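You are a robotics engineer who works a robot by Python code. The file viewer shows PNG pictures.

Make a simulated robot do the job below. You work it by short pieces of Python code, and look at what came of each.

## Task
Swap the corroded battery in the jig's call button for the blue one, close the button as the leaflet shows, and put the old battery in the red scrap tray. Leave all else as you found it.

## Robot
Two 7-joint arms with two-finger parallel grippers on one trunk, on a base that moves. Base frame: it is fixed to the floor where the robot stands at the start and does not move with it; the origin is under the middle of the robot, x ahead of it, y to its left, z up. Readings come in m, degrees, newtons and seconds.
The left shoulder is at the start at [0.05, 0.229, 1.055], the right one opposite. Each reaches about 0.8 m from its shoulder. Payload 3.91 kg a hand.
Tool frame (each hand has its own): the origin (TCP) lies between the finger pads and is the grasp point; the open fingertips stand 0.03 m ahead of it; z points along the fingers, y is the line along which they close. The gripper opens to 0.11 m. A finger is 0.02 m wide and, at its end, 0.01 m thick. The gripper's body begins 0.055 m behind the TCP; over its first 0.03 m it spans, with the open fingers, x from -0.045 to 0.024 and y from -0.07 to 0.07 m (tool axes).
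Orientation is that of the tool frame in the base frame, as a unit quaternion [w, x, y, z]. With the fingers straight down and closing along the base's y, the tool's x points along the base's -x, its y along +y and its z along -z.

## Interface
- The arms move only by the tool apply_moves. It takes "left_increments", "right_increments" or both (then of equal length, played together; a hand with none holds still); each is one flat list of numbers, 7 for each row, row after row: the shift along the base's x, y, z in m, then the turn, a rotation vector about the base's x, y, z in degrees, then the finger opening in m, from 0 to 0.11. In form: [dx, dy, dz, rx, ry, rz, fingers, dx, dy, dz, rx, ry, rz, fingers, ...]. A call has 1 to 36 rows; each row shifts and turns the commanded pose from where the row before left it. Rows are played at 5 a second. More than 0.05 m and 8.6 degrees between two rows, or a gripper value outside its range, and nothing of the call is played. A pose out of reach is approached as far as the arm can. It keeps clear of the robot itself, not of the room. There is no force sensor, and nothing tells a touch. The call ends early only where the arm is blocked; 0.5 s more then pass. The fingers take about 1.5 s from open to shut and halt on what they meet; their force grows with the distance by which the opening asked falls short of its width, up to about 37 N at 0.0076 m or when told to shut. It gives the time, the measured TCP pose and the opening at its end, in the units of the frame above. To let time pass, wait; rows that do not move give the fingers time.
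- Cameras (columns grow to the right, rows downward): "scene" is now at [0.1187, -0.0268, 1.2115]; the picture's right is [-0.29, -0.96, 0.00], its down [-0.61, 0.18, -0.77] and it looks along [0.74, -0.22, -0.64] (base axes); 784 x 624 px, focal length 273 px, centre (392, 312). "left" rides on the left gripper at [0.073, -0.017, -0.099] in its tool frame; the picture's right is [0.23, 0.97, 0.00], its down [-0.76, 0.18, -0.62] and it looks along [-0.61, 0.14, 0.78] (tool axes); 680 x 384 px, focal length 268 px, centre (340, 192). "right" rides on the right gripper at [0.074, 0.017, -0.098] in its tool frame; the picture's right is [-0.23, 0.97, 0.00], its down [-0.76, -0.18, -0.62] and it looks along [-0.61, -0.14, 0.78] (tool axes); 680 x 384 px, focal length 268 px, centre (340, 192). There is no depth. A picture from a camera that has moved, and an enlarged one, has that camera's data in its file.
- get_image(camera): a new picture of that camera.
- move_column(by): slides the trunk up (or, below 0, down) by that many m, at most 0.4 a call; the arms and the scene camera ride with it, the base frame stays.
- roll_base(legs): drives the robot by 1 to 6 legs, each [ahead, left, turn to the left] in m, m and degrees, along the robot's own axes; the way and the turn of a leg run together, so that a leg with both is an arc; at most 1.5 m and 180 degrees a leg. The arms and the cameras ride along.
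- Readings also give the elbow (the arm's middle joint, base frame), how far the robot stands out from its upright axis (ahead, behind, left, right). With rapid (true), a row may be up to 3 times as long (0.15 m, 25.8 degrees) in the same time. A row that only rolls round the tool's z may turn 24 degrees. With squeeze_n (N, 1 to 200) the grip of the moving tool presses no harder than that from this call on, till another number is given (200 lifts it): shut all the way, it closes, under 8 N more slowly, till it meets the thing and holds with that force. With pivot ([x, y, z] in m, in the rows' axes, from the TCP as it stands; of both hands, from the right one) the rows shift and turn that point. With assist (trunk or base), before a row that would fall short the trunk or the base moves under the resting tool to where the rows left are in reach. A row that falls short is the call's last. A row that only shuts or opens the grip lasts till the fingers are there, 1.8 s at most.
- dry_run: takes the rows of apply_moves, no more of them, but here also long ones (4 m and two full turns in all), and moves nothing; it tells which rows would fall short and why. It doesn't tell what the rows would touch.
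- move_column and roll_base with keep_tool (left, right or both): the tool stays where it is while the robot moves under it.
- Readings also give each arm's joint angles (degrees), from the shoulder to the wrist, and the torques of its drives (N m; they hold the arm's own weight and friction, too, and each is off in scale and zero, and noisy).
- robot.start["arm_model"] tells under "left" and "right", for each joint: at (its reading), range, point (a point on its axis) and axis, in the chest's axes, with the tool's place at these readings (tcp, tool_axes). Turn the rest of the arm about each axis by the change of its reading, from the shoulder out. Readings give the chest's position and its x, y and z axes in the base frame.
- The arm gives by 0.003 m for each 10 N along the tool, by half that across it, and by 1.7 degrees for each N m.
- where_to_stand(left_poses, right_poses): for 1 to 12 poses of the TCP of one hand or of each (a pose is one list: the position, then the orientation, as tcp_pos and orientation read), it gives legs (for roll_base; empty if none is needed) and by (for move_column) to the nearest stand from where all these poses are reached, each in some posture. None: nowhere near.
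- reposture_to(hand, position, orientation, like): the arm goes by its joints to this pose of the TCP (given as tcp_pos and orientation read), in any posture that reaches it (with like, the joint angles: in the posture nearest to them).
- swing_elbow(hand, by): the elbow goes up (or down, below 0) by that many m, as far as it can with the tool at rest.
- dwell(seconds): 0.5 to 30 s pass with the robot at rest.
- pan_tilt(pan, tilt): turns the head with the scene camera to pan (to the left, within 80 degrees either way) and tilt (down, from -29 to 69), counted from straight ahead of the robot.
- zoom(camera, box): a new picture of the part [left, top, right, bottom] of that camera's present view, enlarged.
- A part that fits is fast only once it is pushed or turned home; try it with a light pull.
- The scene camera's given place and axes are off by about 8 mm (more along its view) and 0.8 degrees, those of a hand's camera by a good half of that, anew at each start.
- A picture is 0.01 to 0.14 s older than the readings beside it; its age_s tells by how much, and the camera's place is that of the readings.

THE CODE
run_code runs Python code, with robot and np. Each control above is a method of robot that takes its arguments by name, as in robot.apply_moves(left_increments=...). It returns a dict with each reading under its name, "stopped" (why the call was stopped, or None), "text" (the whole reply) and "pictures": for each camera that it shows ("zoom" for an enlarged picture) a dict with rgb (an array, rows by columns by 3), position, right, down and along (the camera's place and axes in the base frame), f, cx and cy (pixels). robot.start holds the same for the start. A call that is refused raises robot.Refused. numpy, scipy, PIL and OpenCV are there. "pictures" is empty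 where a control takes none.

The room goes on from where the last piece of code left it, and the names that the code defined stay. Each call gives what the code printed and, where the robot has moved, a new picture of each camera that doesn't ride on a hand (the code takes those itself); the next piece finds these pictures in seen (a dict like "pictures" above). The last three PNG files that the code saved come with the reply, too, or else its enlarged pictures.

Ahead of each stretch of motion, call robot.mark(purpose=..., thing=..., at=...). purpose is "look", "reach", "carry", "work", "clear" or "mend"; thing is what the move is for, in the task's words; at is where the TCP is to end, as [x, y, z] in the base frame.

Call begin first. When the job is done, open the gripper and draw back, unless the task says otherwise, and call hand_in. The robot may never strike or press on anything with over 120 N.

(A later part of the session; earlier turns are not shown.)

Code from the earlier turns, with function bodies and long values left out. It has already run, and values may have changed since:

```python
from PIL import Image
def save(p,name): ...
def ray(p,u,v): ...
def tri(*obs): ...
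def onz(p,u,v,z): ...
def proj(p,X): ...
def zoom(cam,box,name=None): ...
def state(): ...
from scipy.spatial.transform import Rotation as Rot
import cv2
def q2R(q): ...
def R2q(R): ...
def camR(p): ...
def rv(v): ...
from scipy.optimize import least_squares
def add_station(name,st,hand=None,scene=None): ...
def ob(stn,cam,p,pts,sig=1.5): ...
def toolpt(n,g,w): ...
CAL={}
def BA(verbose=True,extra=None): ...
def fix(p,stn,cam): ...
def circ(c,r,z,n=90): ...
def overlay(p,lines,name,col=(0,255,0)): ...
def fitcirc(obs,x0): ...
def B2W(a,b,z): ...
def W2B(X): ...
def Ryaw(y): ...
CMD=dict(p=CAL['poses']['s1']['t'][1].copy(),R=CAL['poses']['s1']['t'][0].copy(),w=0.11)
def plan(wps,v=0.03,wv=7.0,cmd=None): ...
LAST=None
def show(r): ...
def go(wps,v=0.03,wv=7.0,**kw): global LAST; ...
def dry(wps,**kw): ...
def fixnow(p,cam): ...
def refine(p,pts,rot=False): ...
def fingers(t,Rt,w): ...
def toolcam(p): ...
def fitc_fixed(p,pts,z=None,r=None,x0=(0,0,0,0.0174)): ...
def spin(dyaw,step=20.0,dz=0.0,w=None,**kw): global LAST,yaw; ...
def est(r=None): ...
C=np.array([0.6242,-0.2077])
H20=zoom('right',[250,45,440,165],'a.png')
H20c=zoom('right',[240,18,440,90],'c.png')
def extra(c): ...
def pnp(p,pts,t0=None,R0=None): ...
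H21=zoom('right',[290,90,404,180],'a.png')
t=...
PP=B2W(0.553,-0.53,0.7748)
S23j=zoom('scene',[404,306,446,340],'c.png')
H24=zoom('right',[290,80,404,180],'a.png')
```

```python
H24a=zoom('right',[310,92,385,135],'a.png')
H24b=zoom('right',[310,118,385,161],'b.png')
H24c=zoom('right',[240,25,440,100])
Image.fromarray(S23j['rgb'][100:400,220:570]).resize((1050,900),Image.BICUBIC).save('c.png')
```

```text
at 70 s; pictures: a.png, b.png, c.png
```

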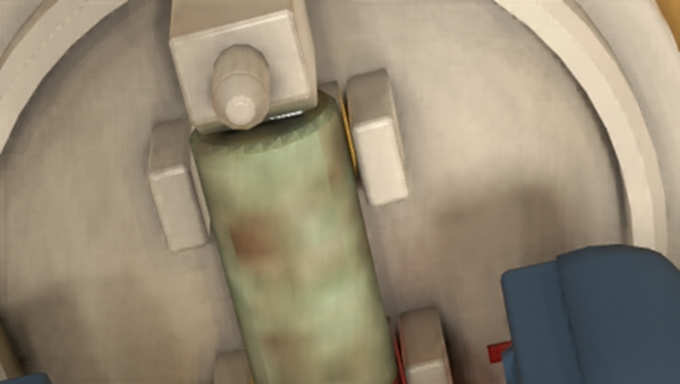

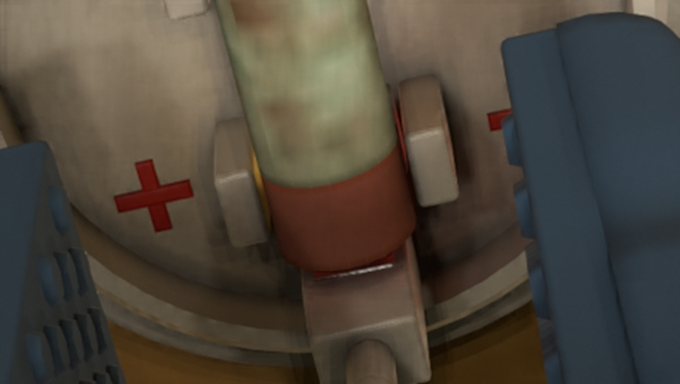

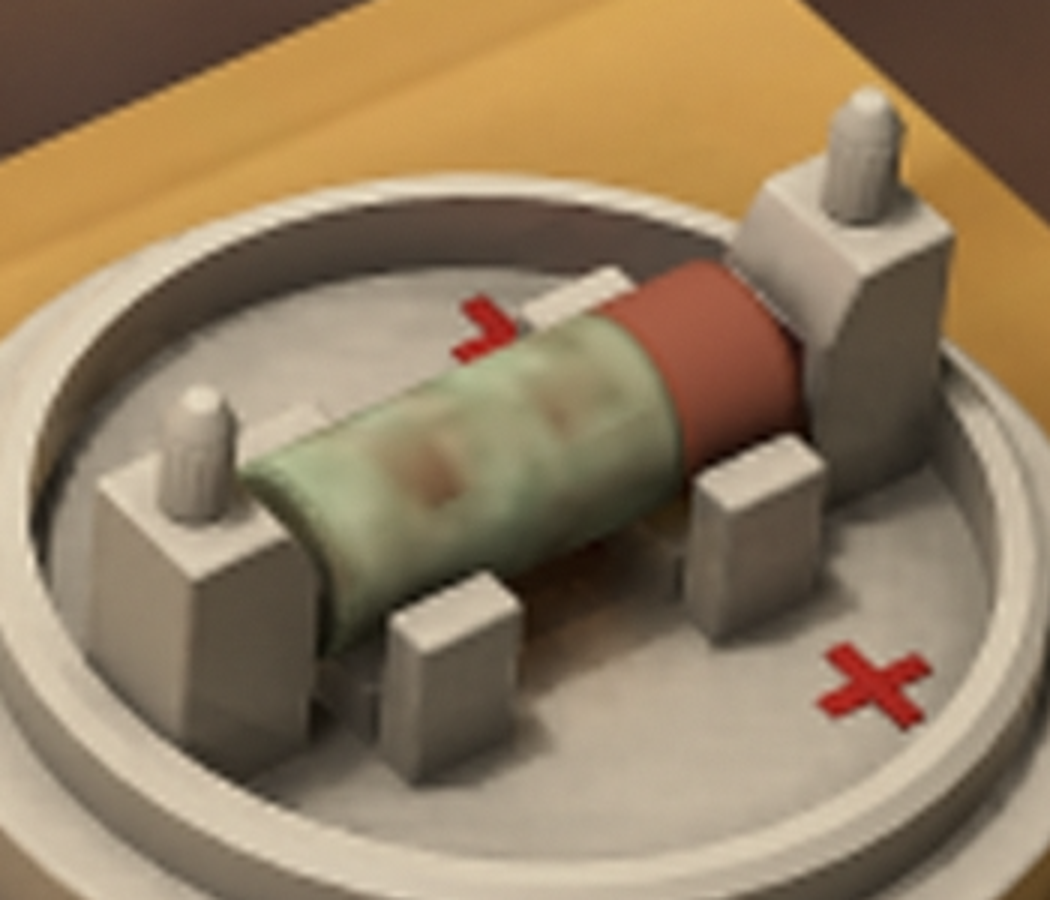

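```python
def rebox(q,p):
    "same (corrected) camera pose as q, intrinsics and pixels of p"
    o=dict(p);o.update({k:q[k] for k in ('position','right','down','along')});return o
def to(p_from,p_to,uv):
    return (p_to['cx']+(uv[0]-p_from['cx'])/p_from['f']*p_to['f'],p_to['cy']+(uv[1]-p_from['cy'])/p_from['f']*p_to['f'])
q24,t24,R24=pnp(H24,[('jBR',(602,297)),('pinL',to(H24a,H24,(238,109))),('plusF',to(H24b,H24,(154,196))),('pinR',(357,318))])
cr=lambda u,v:(220+u/3,100+v/3)
fS=refine(fixnow(S23j,'s'),dict(jBR=(441,58),sL=(52,553),tRf=(774,298),tRb=(673,206),pinL=cr(201,399),pinR=cr(871,98),plusF=cr(875,686)))
fa=rebox(q24,H24a);fb=rebox(q24,H24b)
for n,h,uv,s in [('FL outer-left',fa,(149,174),(421,656)),('FL outer-right',fa,(170,251),(524,606)),('FL inner-right',fa,(208,243),(486,571)),('FR outer-left',fb,(215,181),(724,509)),('FR outer-right',fb,(234,248),(826,466)),('FR inner-right',fb,(267,241),(792,434)),('BR outer-right',fb,(458,199),(612,266)),('post top',fa,(170,38),(196,580))]:
    X,e=tri((h,*uv),(fS,*cr(*s)));print(n,W2B(X).round(4),e)
def fitcyl(obs,x0,fixr=None):
    # axis through B(a,bm,z) with yaw and pitch; silhouette rays at distance r
    def f(x):
        a,z,yw,pt,r_=x;r_=fixr or r_
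        p0=B2W(a,x0[5],z);d=B2W(yw,1,pt);d/=np.linalg.norm(d);o_=[]
        for p,pts in obs:
            for u,v in pts:
                o,e=ray(p,u,v);n=np.cross(d,e);n/=np.linalg.norm(n);o_.append((abs((o-p0)@n)-r_)*1e3)
        return np.r_[o_,yw*5,pt*20,(x[4]-0.005)*10]
    s=least_squares(f,x0[:5],x_scale=1e-3);return s.x.round(5),np.abs(s.fun).max().round(2)
print(fitcyl([(fa,[(197,170),(252,370),(345,135),(392,340)]),(fb,[(228,50),(276,230),(375,40),(414,215)]),(fS,[cr(300,444),cr(560,326),cr(670,271),cr(560,558),cr(660,513)])],[0.5295,0.776,0,0,0.005,-0.39]))
```

```text
pnp tool B [ 0.5291 -0.3898  0.8302] rot [-0.31 -0.04 -0.18] res 2.2
refine mm [0.6  0.   0.17] [-0.03  0.05  0.03] res px 2.4000000000000004
FL outer-left [ 0.521  -0.3789  0.7752] [0.0002, 0.0002]
FL outer-right [ 0.5209 -0.3847  0.7755] [0.0, 0.0]
FL inner-right [ 0.5237 -0.3846  0.7756] [0.0001, 0.0001]
FR outer-left [ 0.5211 -0.3968  0.7757] [0.0003, 0.0003]
FR outer-right [ 0.5211 -0.4027  0.7755] [0.0001, 0.0001]
FR inner-right [ 0.5236 -0.4027  0.7756] [0.0001, 0.0001]
BR outer-right [ 0.5378 -0.4027  0.7754] [0.0001, 0.0001]
post top [ 0.5254 -0.3685  0.7818] [0.0, 0.0]
(array([ 0.5293,  0.7752, -0.0059, -0.0024,  0.005 ]), np.float64(0.14))
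at 70 s; pictures: none, as the robot has not moved
```

```python
Aax=B2W(1,0,0)
Rtilt=rv(Aax*np.radians(20))@Ryaw(-72)
corner=np.array([-0.01,0,0.03])
G=B2W(0.5294,-0.3937,0.773)-Rtilt@corner
print(W2B(G))
dry([(G+[0,0,0.008],Rtilt,0.02),(G,None,None),(G+[0,0,0.04],None,None),(B2W(0.69,-0.355,0.81),None,None),(B2W(0.69,-0.355,0.785),None,None),(B2W(0.49,-0.52,0.82),None,None),(B2W(0.49,-0.52,0.78),None,None)])
robot.mark(purpose='reach',thing='corroded battery',at=list(G))
r=go([(G+[0,0,0.007],Rtilt,0.02)],wv=5)
st25=LAST;est()
H25=zoom('right',[290,95,404,190],'a.png')
S25=zoom('scene',[404,306,446,340],'b.png')
H25w=robot.get_image(camera='right')['pictures']['right'];save(H25w,'c.png')
```

```text
[ 0.5294 -0.3946  0.8046]
every row is in reach
t 71.5 stopped None tcp [0.625, -0.2101, 0.8123] err mm [-0.4  1.6  0.7] rot err [ 0.06 -0.12  0.08] w 0.0198
  q [48.2, 65.0, -46.4, 92.5, -87.6, 87.6, -68.4] tau [9.26, 6.07, 7.74, 2.06, 0.35, -0.11, 0.02] elbowB [ 0.245 -0.551  0.969] chest [0.0811, -0.0239, 1.0549]
est [ 0.6248 -0.2104  0.8122] B [ 0.5292 -0.3932  0.8122] rot [-0.11 -0.07 -0.09]
at 71 s; pictures: scene, a.png, b.png, c.png
```

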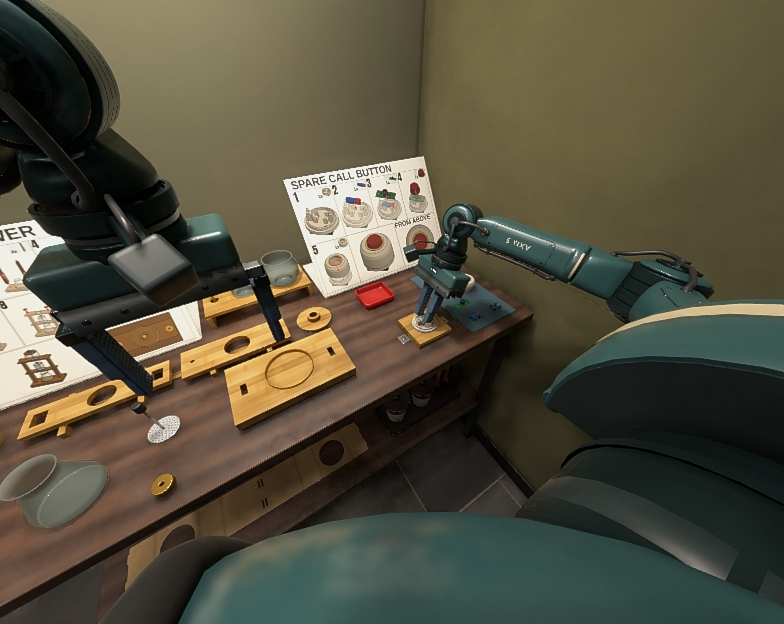

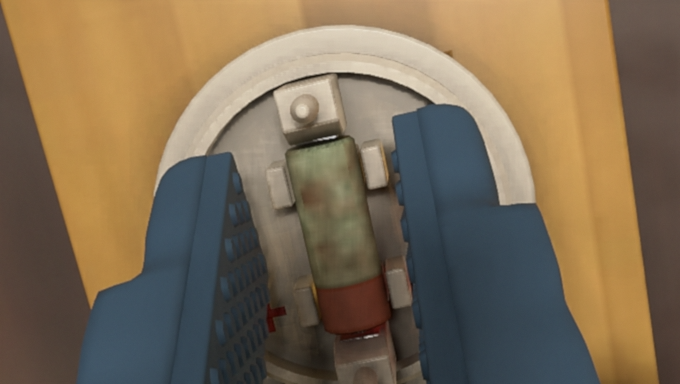

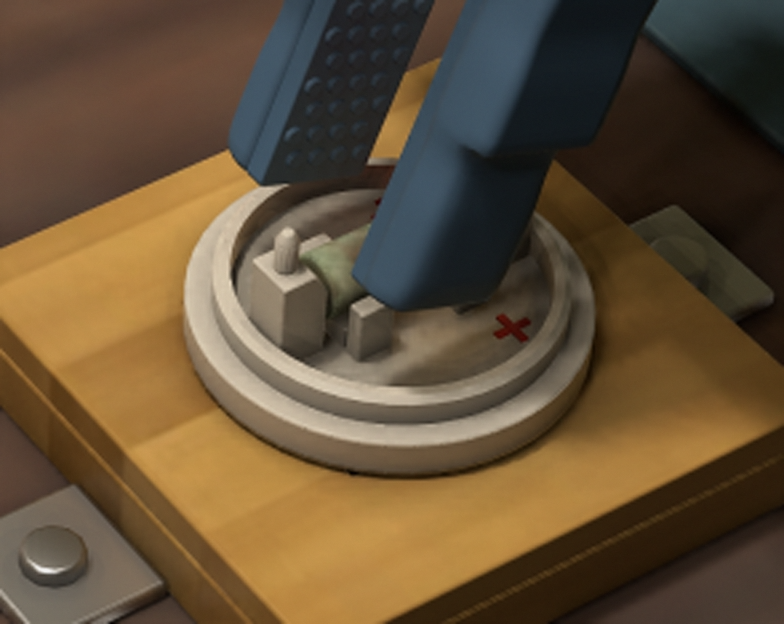

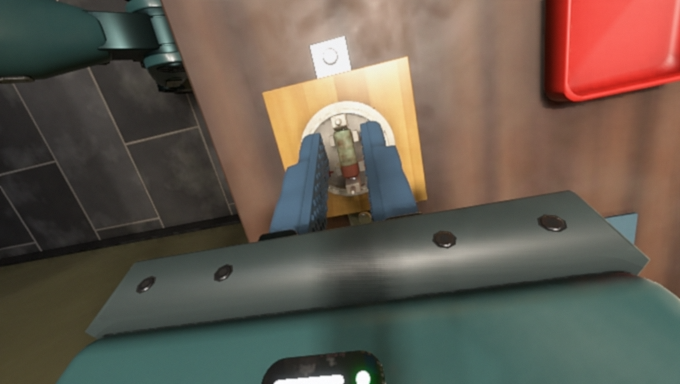

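```python
H25a=zoom('right',[250,30,430,110],'a.png')
H25b=zoom('right',[300,160,440,235],'b.png')
```

```text
at 71 s; pictures: a.png, b.png
```

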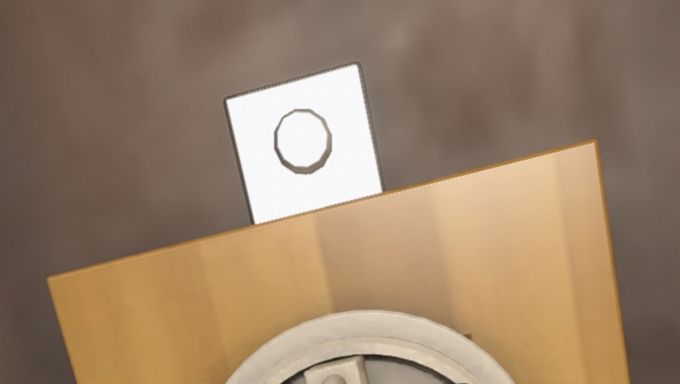

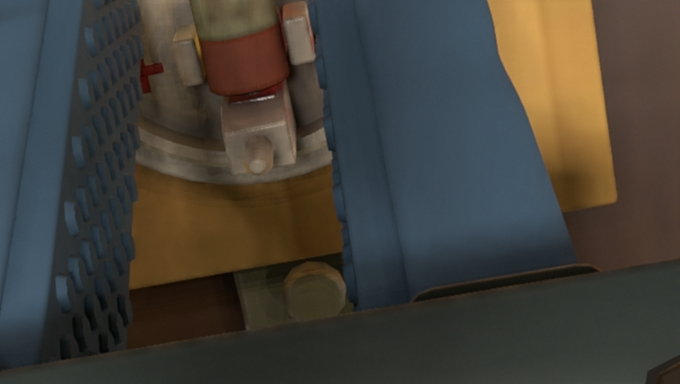

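```python
add_station('s25',st25,H25a,S25)
ob('s25','h',H25a,dict(jFL=(47,278),jBL=(597,140),sL=(303,139),tLf=(224,99),tLb=(359,62)))
ob('s25','h',H25b,dict(jBR=(618,202),pinR=(259,166),sR=(316,297)),2)
ob('s25','h',H25,dict(pinL=(302,110)),2)
ob('s25','h',H25,{'T_Rn':(232,152),'T_Ln':(392,116)},3)
ob('s25','s',S25,dict(sL=(52,553),tRf=(774,298),tRb=(673,206),pinL=(287,233),plusF=(512,329)),2)
ob('s25','s',S25,{'T_Ln':(260,187),'T_Lf':(366,171)},4)
BA(verbose=False,extra=extra);P=CAL['P']
print(CAL['h'][:3]*1e3,np.degrees(CAL['h'][3:]),CAL['g'])
Rt,t=CAL['poses']['s25']['t'];print('tool',W2B(t).round(4),'corner',W2B(t+Rt@corner).round(4),'cmd corner',W2B(CMD['p']+CMD['R']@corner).round(4))
for n in ('pinL','pinR','plusF','plusB','bFL'): print(n,W2B(P[n]).round(4))
def box(a0,a1,b0,b1,z): return [B2W(a0,b0,z),B2W(a1,b0,z),B2W(a1,b1,z),B2W(a0,b1,z),B2W(a0,b0,z)]
clips=[box(a0,a1,b0,b1,0.7755) for a0,a1 in ((0.521,0.5237),(0.5351,0.5378)) for b0,b1 in ((-0.3789,-0.3847),(-0.3968,-0.4027))]
overlay(fix(H25,'s25','h'),clips+fingers(t,Rt,0.0198+0.0018),'a.png')
overlay(fix(S25,'s25','s'),clips+fingers(t,Rt,0.0198+0.0018),'b.png')
```

```text
[-4.5812 -3.5779 -3.6178] [0.1212 0.1728 0.1071] [ 0.0232 -0.0642  0.0459  0.0252  0.0098  0.0299  0.0008]
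tool [ 0.5295 -0.3938  0.8121] corner [ 0.5295 -0.393   0.7805] cmd corner [ 0.5294 -0.3937  0.78  ]
pinL [ 0.5293 -0.3711  0.7892]
pinR [ 0.5295 -0.41    0.7891]
plusF [ 0.5149 -0.4016  0.7664]
plusB [ 0.5434 -0.4015  0.7664]
bFL [ 0.5207 -0.3677  0.7839]
at 71 s; pictures: a.png, b.png
```

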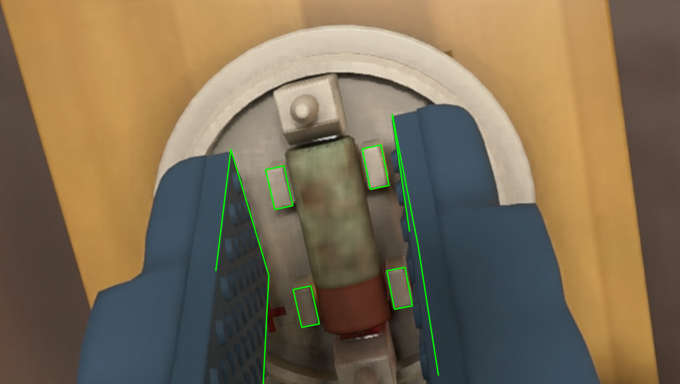

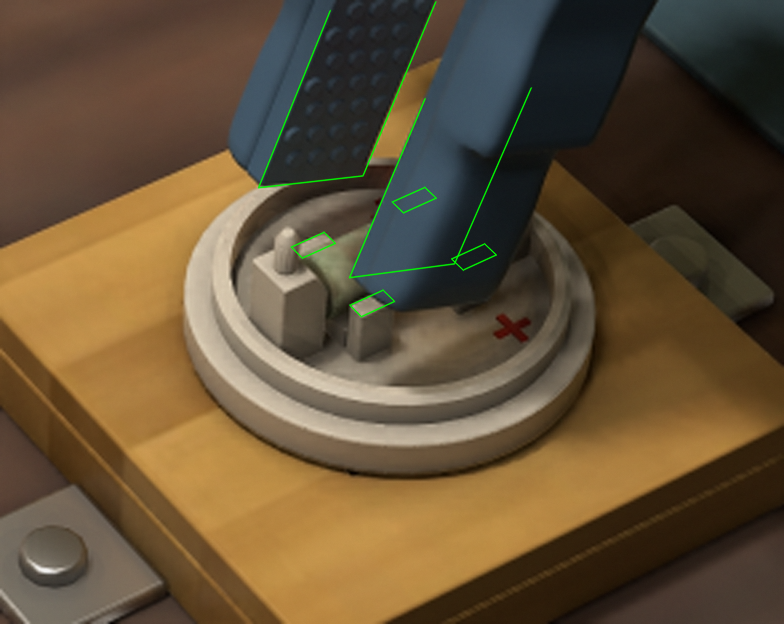

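```python
REF={}
def addref(q,pts):
    for n in pts: REF.setdefault(n,[]).append(q)
addref(fix(H25a,'s25','h'),['jFL','jBL','sL']);addref(fix(H25b,'s25','h'),['jBR'])
addref(fix(H20c,'s20','h'),['jFL','jBL','sL']);addref(fix(H20,'s20','h'),['jBR'])
def gray(a): return cv2.cvtColor(np.asarray(a,np.uint8),cv2.COLOR_RGB2GRAY).astype(np.float32)
def locate(names=('jFL','jBL','sL','jBR'),verbose=False):
    full=robot.get_image(camera='right')['pictures']['right'];f0=fixnow(full,'h');pts=[]
    for n in names:
        X=CAL['P'][n];u,v=proj(f0,X)
        if not(10<u<670 and 6<v<378): continue
        l=int(np.clip(u-85,0,510));tp=int(np.clip(v-48,0,288))
        z=rebox(f0,zoom('right',[l,tp,l+170,tp+96]))
        ref=max(REF[n],key=lambda q:np.dot(q['along'],z['along']))
        sq=[X+np.array([dx,dy,0]) for dx,dy in((.01,.01),(-.01,.01),(-.01,-.01),(.01,-.01))]
        Hm=cv2.getPerspectiveTransform(np.float32([proj(ref,s)-.5 for s in sq]),np.float32([proj(z,s)-.5 for s in sq]))
        w=cv2.warpPerspective(gray(ref['rgb']),Hm,(680,384),borderMode=cv2.BORDER_REPLICATE)
        uu,vv=proj(z,X);iu,iv=int(uu),int(vv);h=20;s=22
        if iu-h-s<0 or iv-h-s<0 or iu+h+s>680 or iv+h+s>384: continue
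        def ed(g):
            g=cv2.GaussianBlur(g,(0,0),1.2);return np.hypot(cv2.Sobel(g,-1,1,0),cv2.Sobel(g,-1,0,1))
        m=cv2.matchTemplate(ed(gray(z['rgb']))[iv-h-s:iv+h+s,iu-h-s:iu+h+s],ed(w)[iv-h:iv+h,iu-h:iu+h],cv2.TM_CCOEFF_NORMED)
        j,i=np.unravel_index(m.argmax(),m.shape)
        if m.max()<0.55 or min(i,j)==0 or max(i,j)==2*s: 
            if verbose: print(n,'no match',m.max())
            continue
        di=(m[j,i-1]-m[j,i+1])/(2*(m[j,i-1]-2*m[j,i]+m[j,i+1]));dj=(m[j-1,i]-m[j+1,i])/(2*(m[j-1,i]-2*m[j,i]+m[j+1,i]))
        uv=(uu+i+di-s,vv+j+dj-s)
        if verbose: print(n,round(float(m.max()),2),round(i+di-s,1),round(j+dj-s,1))
        pts.append((n,(340+(uv[0]-z['cx'])/z['f']*1070,192+(uv[1]-z['cy'])/z['f']*1070)))
    fake=dict(full);fake.update(f=1070,cx=340,cy=192)
    print('used',[n for n,_ in pts])
    q,t,Rt=pnp(fake,pts);return rebox(q,full),t,Rt
G1=G+B2W(0,-0.0003,-0.0003)
r=go([(G1,None,0.019,0.0025)])
q,t,Rt=locate(verbose=True);print('corner',W2B(t+Rt@corner).round(4))
H26=zoom('right',[290,95,404,190]);overlay(rebox(q,H26),clips,'a.png')
S26=zoom('scene',[404,306,446,340],'b.png')
```

```text
t 72.3 stopped None tcp [0.6265, -0.2125, 0.8041] err mm [ 1.  -0.6 -0.2] rot err [-0.02 -0.17 -0.19] w 0.0198
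  q [47.4, 65.1, -46.6, 92.3, -87.9, 86.7, -69.0] tau [9.23, 5.4, 7.48, 1.72, 0.27, -0.1, 0.06] elbowB [ 0.243 -0.551  0.967] chest [0.0811, -0.024, 1.0549]
jFL 0.99 0.1 2.6
jBL 0.99 -1.2 3.4
sL 0.99 -0.2 3.0
jBR 0.97 -1.4 1.4
used ['jFL', 'jBL', 'sL', 'jBR']
pnp tool B [ 0.5286 -0.3952  0.8052] rot [-0.07 -0.21 -0.08] res 0.2
corner [ 0.5287 -0.3944  0.7736]
at 72 s; pictures: scene, a.png, b.png
```

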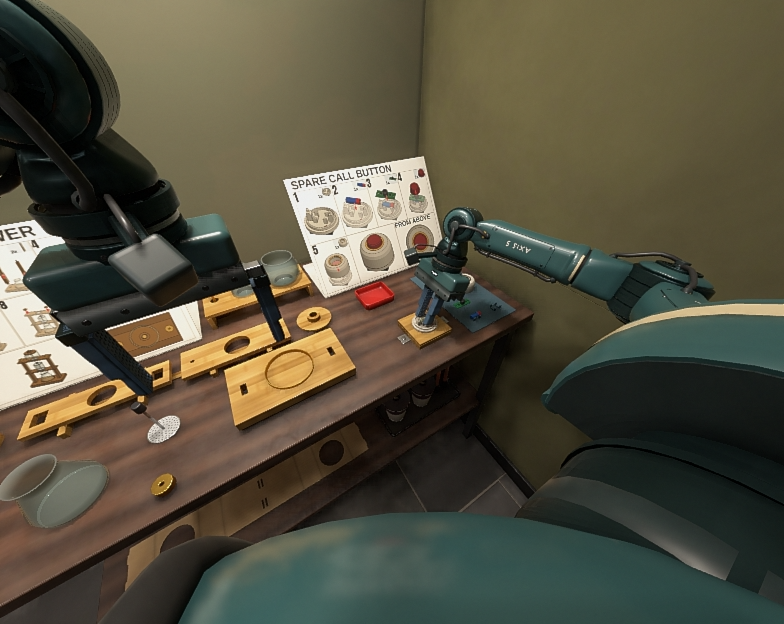

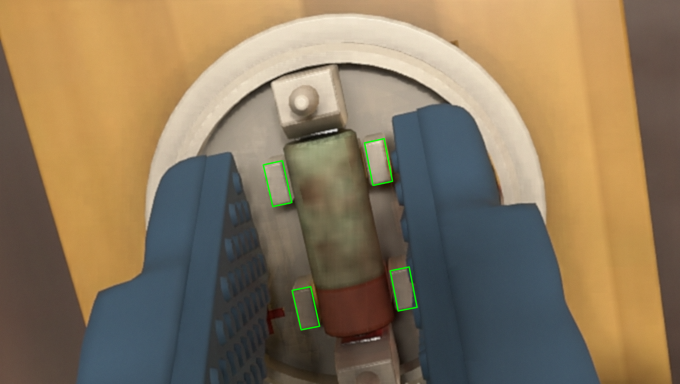

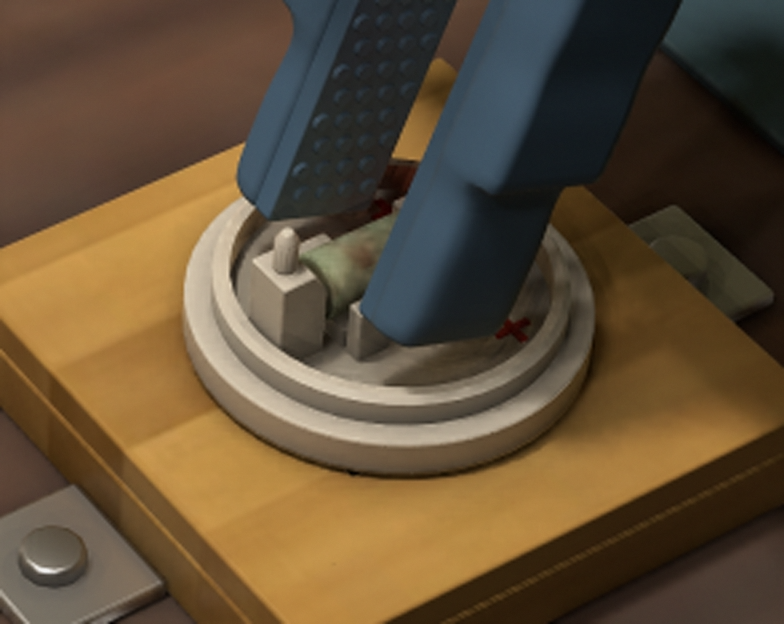

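```python
G2=G1+B2W(0.0006,0.0002,-0.0002)
r=go([(G2,None,0.015),(None,None,0.0)],squeeze_n=10)
q,t,Rt=locate();print('corner',W2B(t+Rt@corner).round(4));oldgrip=dict(p=CMD['p'].copy(),t=t,R=Rt)
Hb0=zoom('right',[290,95,404,190]);save(Hb0,'a.png')
TR=B2W(0.69,-0.352,0.785)
robot.mark(purpose='carry',thing='corroded battery',at=list(TR))
r=go([(G2+[0,0,0.005],None,None,0.0017)])
q,t,Rt=locate()
H27=zoom('right',[290,95,404,190]);save(H27,'c.png')
S27=zoom('scene',[404,306,446,340],'b.png')
```

```text
t 73.7 stopped None tcp [0.6257, -0.2118, 0.8041] err mm [-0.3 -0.2 -0. ] rot err [-0.02 -0.17 -0.19] w 0.0089
  q [47.4, 65.0, -46.6, 92.3, -88.0, 86.7, -68.9] tau [9.23, 6.4, 7.62, 1.82, 0.31, -0.03, 0.07] elbowB [ 0.241 -0.549  0.968] chest [0.0811, -0.024, 1.0549]
used ['jFL', 'jBL', 'sL', 'jBR']
pnp tool B [ 0.5292 -0.3946  0.805 ] rot [-0.13 -0.12 -0.04] res 0.4
corner [ 0.5292 -0.3938  0.7734]
t 74.5 stopped None tcp [0.6249, -0.2121, 0.8079] err mm [-1.1 -0.5 -1.2] rot err [-0.02 -0.17 -0.19] w 0.0089
  q [47.8, 65.1, -46.4, 92.5, -87.8, 87.2, -68.6] tau [10.01, 6.19, 7.76, 2.06, 0.34, -0.01, 0.13] elbowB [ 0.245 -0.55   0.969] chest [0.0811, -0.024, 1.0549]
used ['jFL', 'jBL', 'sL', 'jBR']
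pnp tool B [ 0.5287 -0.3945  0.809 ] rot [-0.12 -0.27 -0.07] res 0.3
at 75 s; pictures: scene, a.png, c.png, b.png
```

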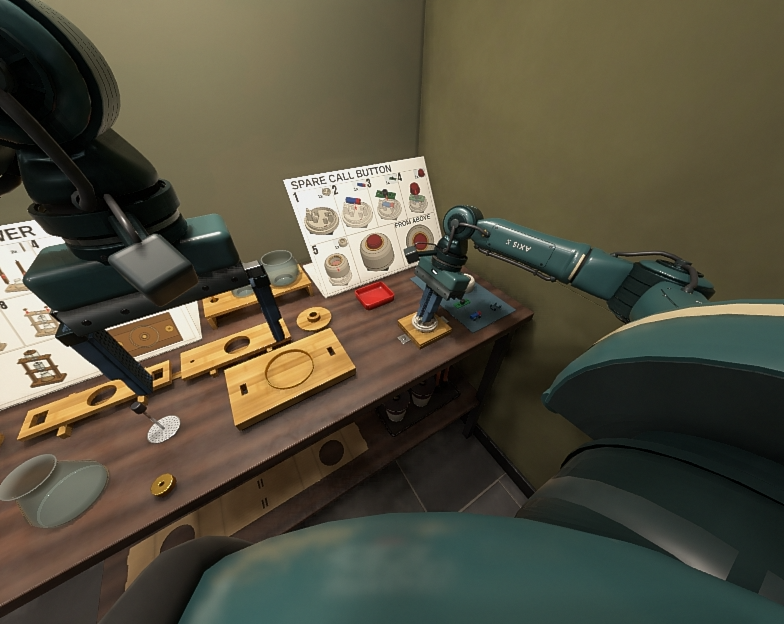

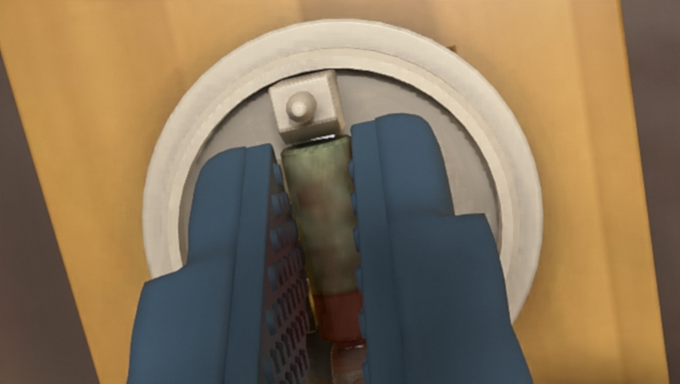

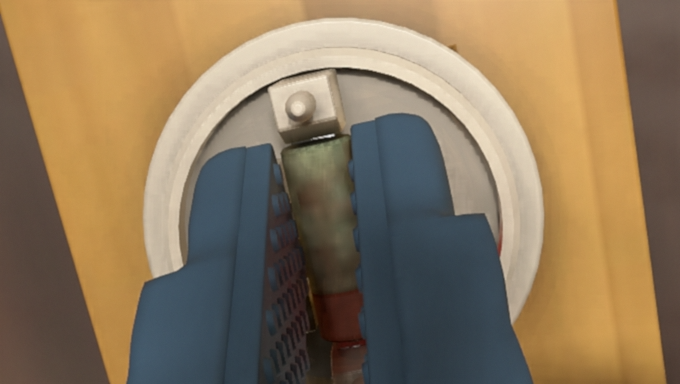

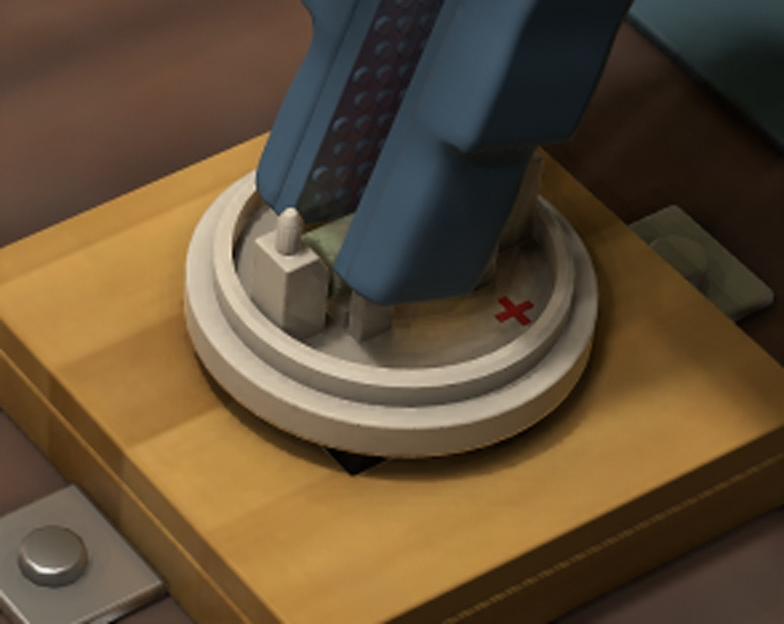

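```python
robot.mark(purpose='work',thing='corroded battery',at=list(G2))
r=go([(G2+[0,0,0.0002],None,None,0.0025)])
q,t,Rt=locate()
S28=zoom('scene',[404,306,446,340],'b.png')
def Lrot(az,pitch):
    az,pitch=np.radians(az),np.radians(pitch)
    h=B2W(np.sin(az),-np.cos(az),0);z=h*np.cos(pitch)+np.array([0,0,-np.sin(pitch)]);x=h*np.sin(pitch)+np.array([0,0,np.cos(pitch)])
    return np.c_[x,np.cross(z,x),z],h
RL,hL=Lrot(30,23)
BC=B2W(0.5294,-0.3907,0)
GL=BC+hL*0.001+np.array([0,0,0.7598])-RL@corner
print('GL',GL.round(4),W2B(GL).round(4))
LCMD=dict(p=np.array(LAST['left_tcp_pos']),R=q2R(LAST['left_orientation']),w=0.11)
print(LAST['left_tcp_pos'],LAST['left_orientation'])
preL=GL-hL*0.05+[0,0,0.03]
wpsL=[(B2W(0.44,-0.24,0.90),Rot.from_matrix([LCMD['R'],RL]).mean(weights=[0.25,0.75]).as_matrix(),0.09),(preL,RL,0.078),(GL,None,None)]
rows,c=plan(wpsL,0.04,8,cmd=LCMD);print(len(rows))
print(robot.dry_run(left_increments=[float(x) for row in rows for x in row])['text'])
fS=fixnow(robot.get_image(camera='scene')['pictures']['scene'],'s')
for n,uv in dict(boardFR=(355,367),boardBR=(325,328),boardFL=(235,420)).items(): print(n,W2B(onz(fS,*uv,0.762)).round(3))
save(zoom('scene',[200,270,450,440]),'a.png')
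```

```text
t 75.2 stopped None tcp [0.625, -0.2106, 0.8041] err mm [-1.   1.  -0.2] rot err [-0.02 -0.17 -0.19] w 0.0089
  q [47.4, 65.0, -46.6, 92.3, -88.0, 86.7, -68.9] tau [9.44, 5.52, 7.5, 1.76, 0.28, -0.06, 0.05] elbowB [ 0.241 -0.549  0.97 ] chest [0.0811, -0.024, 1.0549]
used ['jFL', 'jBL', 'sL', 'jBR']
pnp tool B [ 0.529  -0.3948  0.8054] rot [-0.1  -0.26 -0.07] res 0.5
GL [ 0.6073 -0.1928  0.7807] [ 0.518  -0.371   0.7807]
[0.4119, 0.0997, 1.0136] [-0.001, -0.163, 0.987, -0.001]
21
left hand would fall short: row 19 (row 19: joint 5 at its end (1 is at the shoulder); short by 0.013 m and 2.0 degrees; another posture of the arm reaches the last pose; with assist the robot looks for a place from which the rows are in reach)
boardFR [ 0.503 -0.199  0.762]
boardBR [ 0.638 -0.189  0.762]
boardFL [0.511 0.021 0.762]
at 75 s; pictures: scene, b.png, a.png
```

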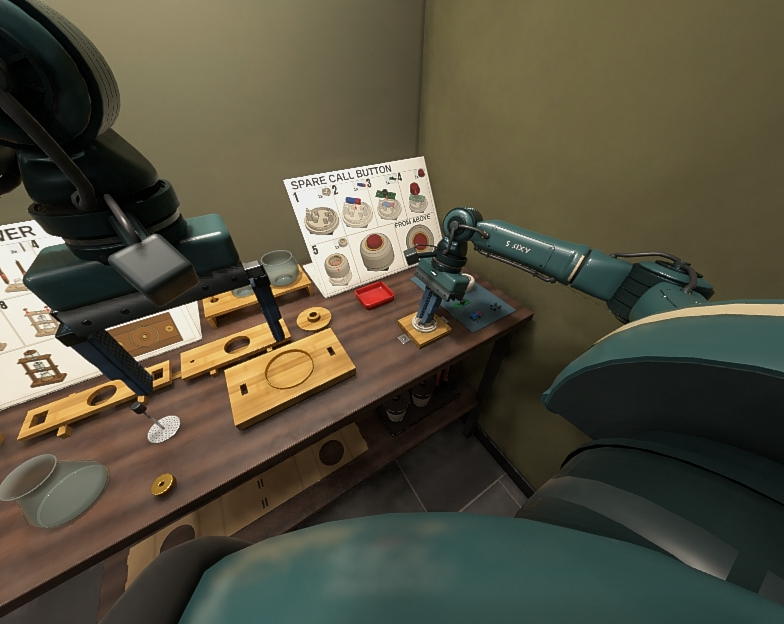

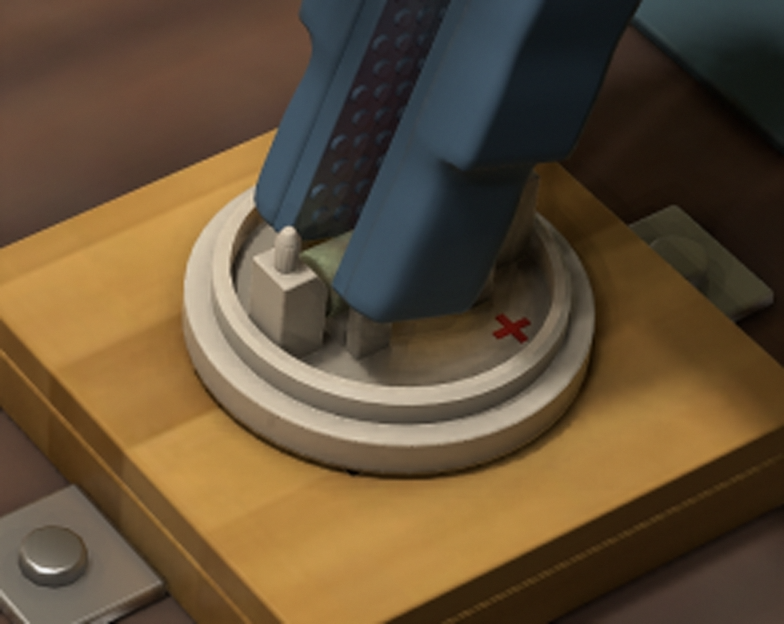

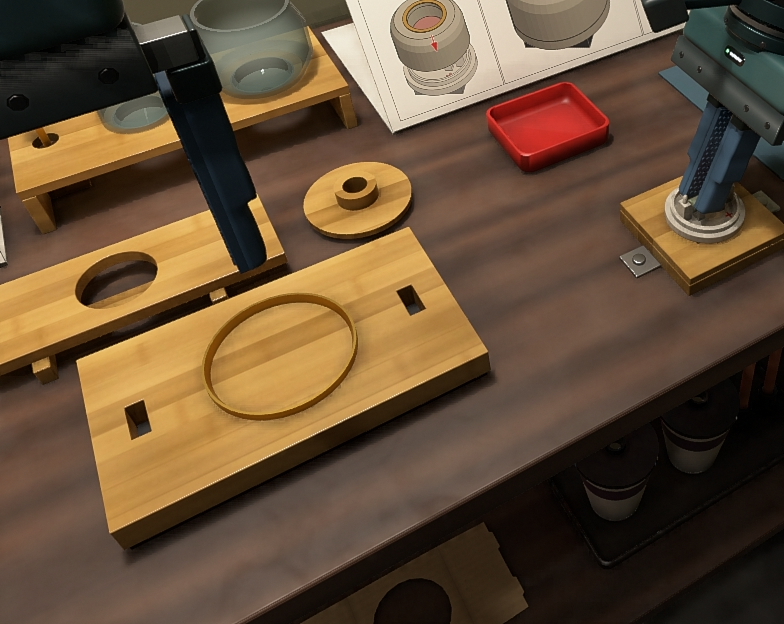

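```python
def boxpts(x0,x1,y0,y1,z0,z1,d=0.006):
    g=np.meshgrid(*[np.linspace(a,b,max(2,int((b-a)/d)+1)) for a,b in((x0,x1),(y0,y1),(z0,z1))]);return np.c_[[k.ravel() for k in g]].T
def sph(c,r):
    p=boxpts(-r,r,-r,r,-r,r,0.005);return p[np.linalg.norm(p,axis=1)<=r]+c
def cyl(r,z0,z1):
    p=boxpts(-r,r,-r,r,z0,z1,0.007);return p[np.hypot(p[:,0],p[:,1])<=r]
def handmodel(w,side):
    parts=[boxpts(-0.045,0.024,-0.07,0.07,-0.105,-0.055),cyl(0.047,-0.24,-0.105),sph([0.084,0.019*side,-0.111],0.027),boxpts(0.04,0.08,0.002*side-0.008,0.002*side+0.018,-0.14,-0.115)]
    for s in(1,-1):
        a,b=sorted((s*w/2,s*(w/2+0.01)));parts.append(boxpts(-0.01,0.01,a,b,0.01,0.03,0.003))
        a,b=sorted((s*w/2,s*(w/2+0.018)));parts.append(boxpts(-0.013,0.013,a,b,-0.055,0.01,0.004))
    return np.vstack(parts)
from scipy.spatial import cKDTree
HR=handmodel(0.01,1)@Rtilt.T+G2
kd=cKDTree(np.vstack([HR,HR+[0,0,0.02]]))
for az,pitch in [(30,23),(20,25),(15,25),(10,25),(20,30),(15,30),(10,30),(5,28),(0,25),(20,35),(30,35)]:
    RL,hL=Lrot(az,pitch);GL=BC+hL*0.001+np.array([0,0,0.7598])-RL@corner
    HL=handmodel(0.058,-1)@RL.T+GL;d,_=kd.query(HL)
    preL=GL-hL*0.05+[0,0,0.03]
    wpsL=[(B2W(0.46,-0.23,0.89),Rot.from_matrix([LCMD['R'],RL]).mean(weights=[0.25,0.75]).as_matrix(),0.09),(preL,RL,0.078),(GL,None,None)]
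    rows,c=plan(wpsL,0.04,8,cmd=LCMD)
    body=HL[((HL-GL)@RL)[:,2]<-0.05]
    print(az,pitch,'clear',d.min().round(3),((HL[d.argmin()]-GL)@RL).round(3),'body low',body[:,2].min().round(3),robot.dry_run(left_increments=[float(x) for row in rows for x in row])['text'][:130])
```

```text
30 23 clear 0.008 [0.013 0.029 0.01 ] body low 0.761 left hand would fall short: row 19 (row 19: joint 5 at its end (1 is at the shoulder); short by 0.012 m and 2.0 degrees; another p
20 25 clear 0.009 [0.013 0.029 0.01 ] body low 0.764 every row is in reach
15 25 clear 0.009 [0.013 0.029 0.01 ] body low 0.764 every row is in reach
10 25 clear 0.01 [0.013 0.029 0.01 ] body low 0.764 every row is in reach
20 30 clear 0.004 [ 0.106 -0.03  -0.1  ] body low 0.772 every row is in reach
15 30 clear 0.003 [ 0.106 -0.024 -0.1  ] body low 0.772 every row is in reach
10 30 clear 0.002 [ 0.111 -0.019 -0.111] body low 0.772 every row is in reach
5 28 clear 0.005 [ 0.106 -0.014 -0.1  ] body low 0.769 every row is in reach
0 25 clear 0.009 [ 0.013 -0.029  0.002] body low 0.764 every row is in reach
20 35 clear 0.001 [ 0.106 -0.024 -0.1  ] body low 0.78 every row is in reach
30 35 clear 0.001 [ 0.1   -0.019 -0.095] body low 0.78 every row is in reach
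at 75 s; pictures: scene
```

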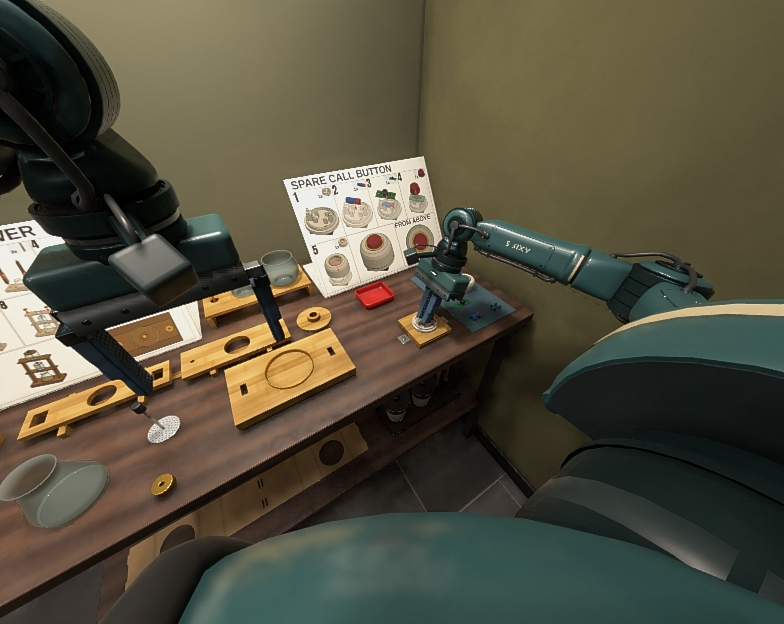

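```python
RL,hL=Lrot(18,24);GL=BC+hL*0.001+np.array([0,0,0.7598])-RL@corner
preL=GL-hL*0.035+[0,0,0.016]
wpsL=[(B2W(0.47,-0.235,0.875),Rot.from_matrix([LCMD['R'],RL]).mean(weights=[0.22,0.78]).as_matrix(),0.09),(preL,RL,0.076,0.028)]
rows,c=plan(wpsL,0.04,8,cmd=LCMD)
kd=cKDTree(HR);p,Rr=LCMD['p'].copy(),LCMD['R'].copy();out=[]
for row in rows:
    p=p+row[:3];Rr=rv(np.radians(row[3:6]))@Rr;HL=handmodel(row[6],-1)@Rr.T+p;out.append((kd.query(HL)[0].min().round(3),HL[:,2].min().round(3)))
print(out)
txt=robot.dry_run(left_increments=[float(x) for row in rows for x in row])['text'];print(txt)
def showL(r):
    e=np.degrees(Rot.from_matrix(q2R(r['left_orientation'])@LCMD['R'].T).as_rotvec())
    print('L t',r['clock'],'stopped',r['stopped'],'tcpB',W2B(r['left_tcp_pos']).round(4),'err mm',((np.array(r['left_tcp_pos'])-LCMD['p'])*1e3).round(1),'rot',e.round(2),'w',r['left_grip_width'])
    print('  q',r['left_joint angles'],'tau',r['left_joint torques'],'elbowB',W2B(r['left_elbow']).round(3))
def goL(wps,v=0.03,wv=7.0,**kw):
    global LAST
    rows,c=plan(wps,v,wv,cmd=LCMD)
    r=robot.apply_moves(left_increments=[float(x) for row in rows for x in row],**kw)
    LCMD.update(c);LAST=r;showL(r);show(r)
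    if r['stopped']: print(r['text'])
    return r
if 'every row' in txt and min(o[0] for o in out)>0.012:
    robot.mark(purpose='reach',thing='base of the call button',at=list(GL))
    r=goL(wpsL,0.04,8)
    save(robot.get_image(camera='left')['pictures']['left'],'a.png')
    H29=robot.get_image(camera='right')['pictures']['right'];save(H29,'b.png')
    S29=zoom('scene',[340,240,480,370],'c.png')
```

```text
[(np.float64(0.239), np.float64(0.969)), (np.float64(0.224), np.float64(0.955)), (np.float64(0.209), np.float64(0.942)), (np.float64(0.194), np.float64(0.93)), (np.float64(0.179), np.float64(0.918)), (np.float64(0.164), np.float64(0.907)), (np.float64(0.149), np.float64(0.897)), (np.float64(0.135), np.float64(0.888)), (np.float64(0.123), np.float64(0.879)), (np.float64(0.112), np.float64(0.871)), (np.float64(0.104), np.float64(0.864)), (np.float64(0.097), np.float64(0.857)), (np.float64(0.092), np.float64(0.85)), (np.float64(0.089), np.float64(0.844)), (np.float64(0.084), np.float64(0.831)), (np.float64(0.083), np.float64(0.817)), (np.float64(0.066), np.float64(0.803)), (np.float64(0.041), np.float64(0.79)), (np.float64(0.022), np.float64(0.776))]
every row is in reach
L t 79.5 stopped None tcpB [ 0.5103 -0.3372  0.7969] err mm [-1.  -1.4 -0.2] rot [-0.04  0.03 -0.08] w 0.0762
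  q [51.7, -10.2, -77.0, 69.6, -134.6, 27.2, 2.7] tau [9.76, -3.44, 5.88, 4.19, -0.07, -0.79, 0.06] elbowB [0.354 0.11  0.871]
t 79.5 stopped None tcp [0.6249, -0.2105, 0.804] err mm [-1.1  1.1 -0.3] rot err [-0.02 -0.17 -0.19] w 0.0089
  q [47.3, 65.0, -46.6, 92.3, -88.0, 86.6, -68.9] tau [9.66, 6.18, 7.71, 1.83, 0.34, -0.07, 0.04] elbowB [ 0.241 -0.549  0.97 ] chest [0.0811, -0.0239, 1.0556]
at 79 s; pictures: scene, a.png, b.png, c.png
```

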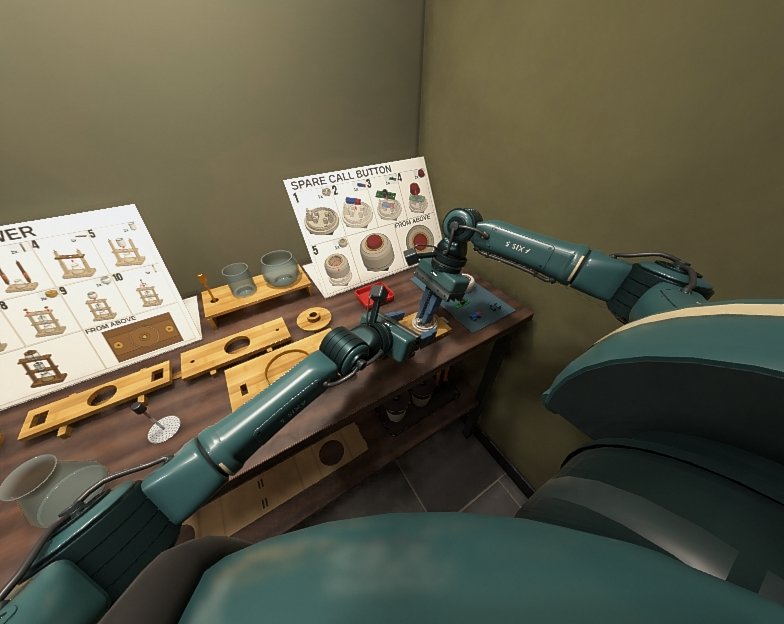

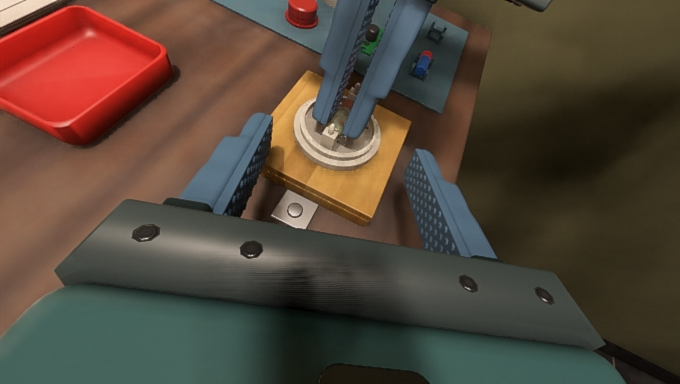

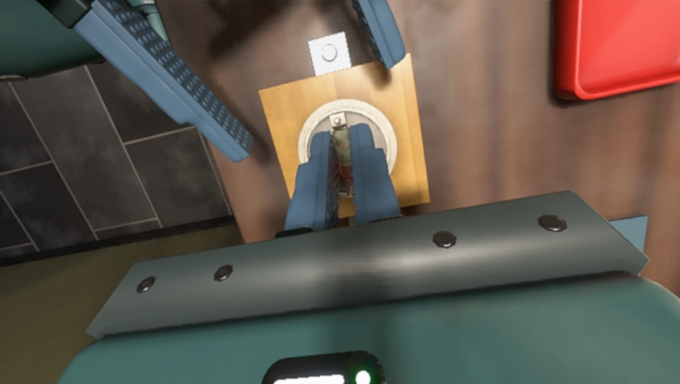

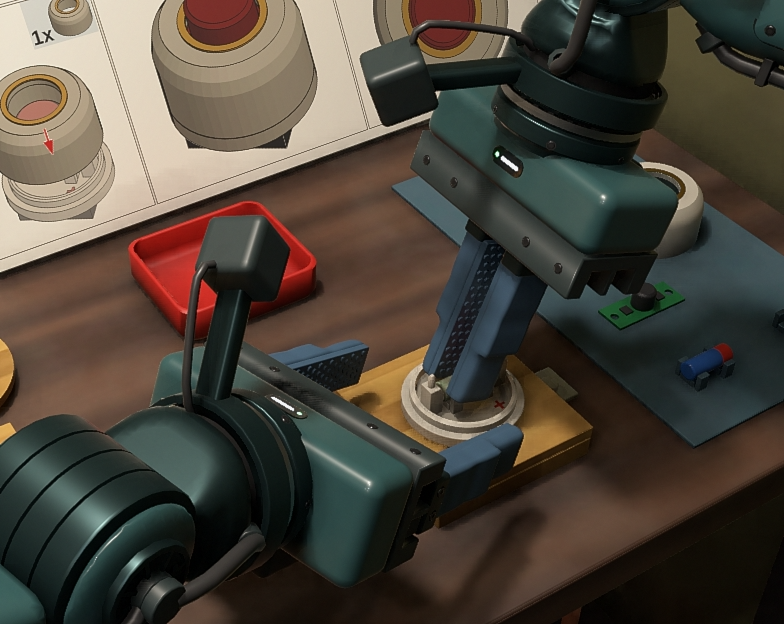

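```python
def checkL(box_s=[385,300,445,348],box_h=[190,20,450,190]):
    q,t,Rt=locate(('jFL','sL','jBR','jBL'))
    Lp=robot.get_image(camera='left')['pictures']['left']
    tl=np.array(LAST['left_tcp_pos']);Rl=q2R(LAST['left_orientation']);w=LAST['left_grip_width']+0.0016
    hs=rebox(q,zoom('right',box_h));ss=fixnow(zoom('scene',box_s),'s')
    ls=fingers(tl,Rl,w)
    jig=[[CAL['P'][n] for n in ('jFL','jFR','jBR','jBL','jFL')]]
    overlay(hs,ls,'a.png');overlay(ss,ls+jig,'b.png');return hs,ss,tl,Rl,w
hs,ss,tl,Rl,w=checkL()
print(W2B(tl+Rl@corner))
```

```text
used ['jFL', 'sL', 'jBR', 'jBL']
pnp tool B [ 0.5289 -0.3946  0.8053] rot [-0.12 -0.25 -0.05] res 0.5
[ 0.5174 -0.3594  0.7756]
at 79 s; pictures: a.png, b.png
```

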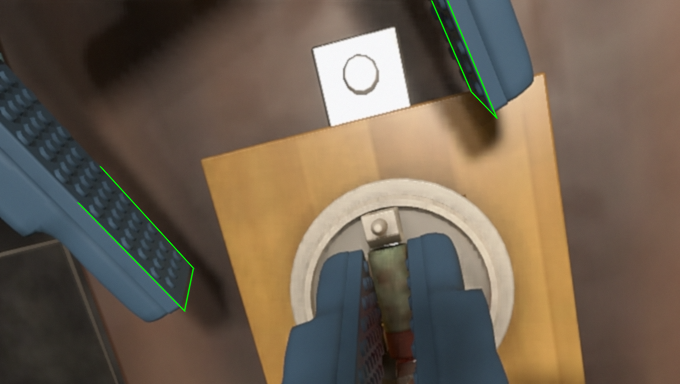

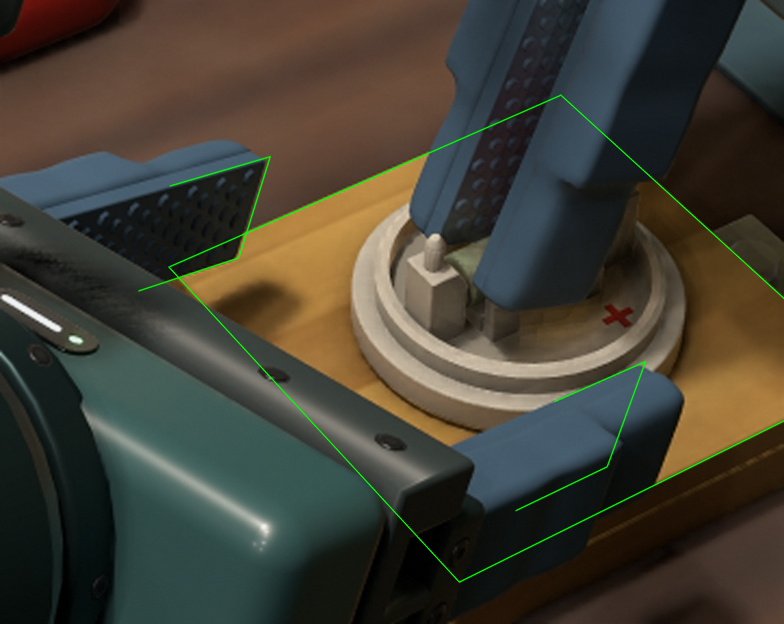

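```python
GL1=GL+B2W(0.001,0.0005,0.0002)
robot.mark(purpose='reach',thing='base of the call button',at=list(GL1))
r=goL([(GL1-hL*0.008+[0,0,0.005],None,0.072,0.014),(GL1,None,0.068,0.004)])
hs,ss,tl,Rl,w=checkL(box_h=[240,60,450,190])
print(W2B(tl+Rl@corner))
S30=zoom('scene',[360,225,480,345],'c.png')
```

```text
L t 81.5 stopped None tcpB [ 0.523  -0.3688  0.7815] err mm [-0.5  0.   0.2] rot [ 0.03  0.18 -0.07] w 0.068
  q [54.1, -17.7, -79.9, 55.3, -124.8, 21.0, -5.4] tau [10.4, -4.64, 4.98, 3.74, 0.0, -0.87, -0.02] elbowB [0.357 0.072 0.891]
t 81.5 stopped None tcp [0.6249, -0.2106, 0.8039] err mm [-1.1  1.  -0.4] rot err [-0.02 -0.17 -0.19] w 0.0089
  q [47.3, 65.0, -46.6, 92.3, -88.0, 86.6, -68.9] tau [9.74, 5.92, 7.65, 1.9, 0.31, -0.07, 0.08] elbowB [ 0.241 -0.549  0.97 ] chest [0.0811, -0.024, 1.0556]
used ['jFL', 'jBR']
pnp tool B [ 0.5289 -0.3947  0.8051] rot [-0.1  -0.24 -0.07] res 0.5
[ 0.5302 -0.391   0.7601]
at 82 s; pictures: scene, a.png, b.png, c.png
```

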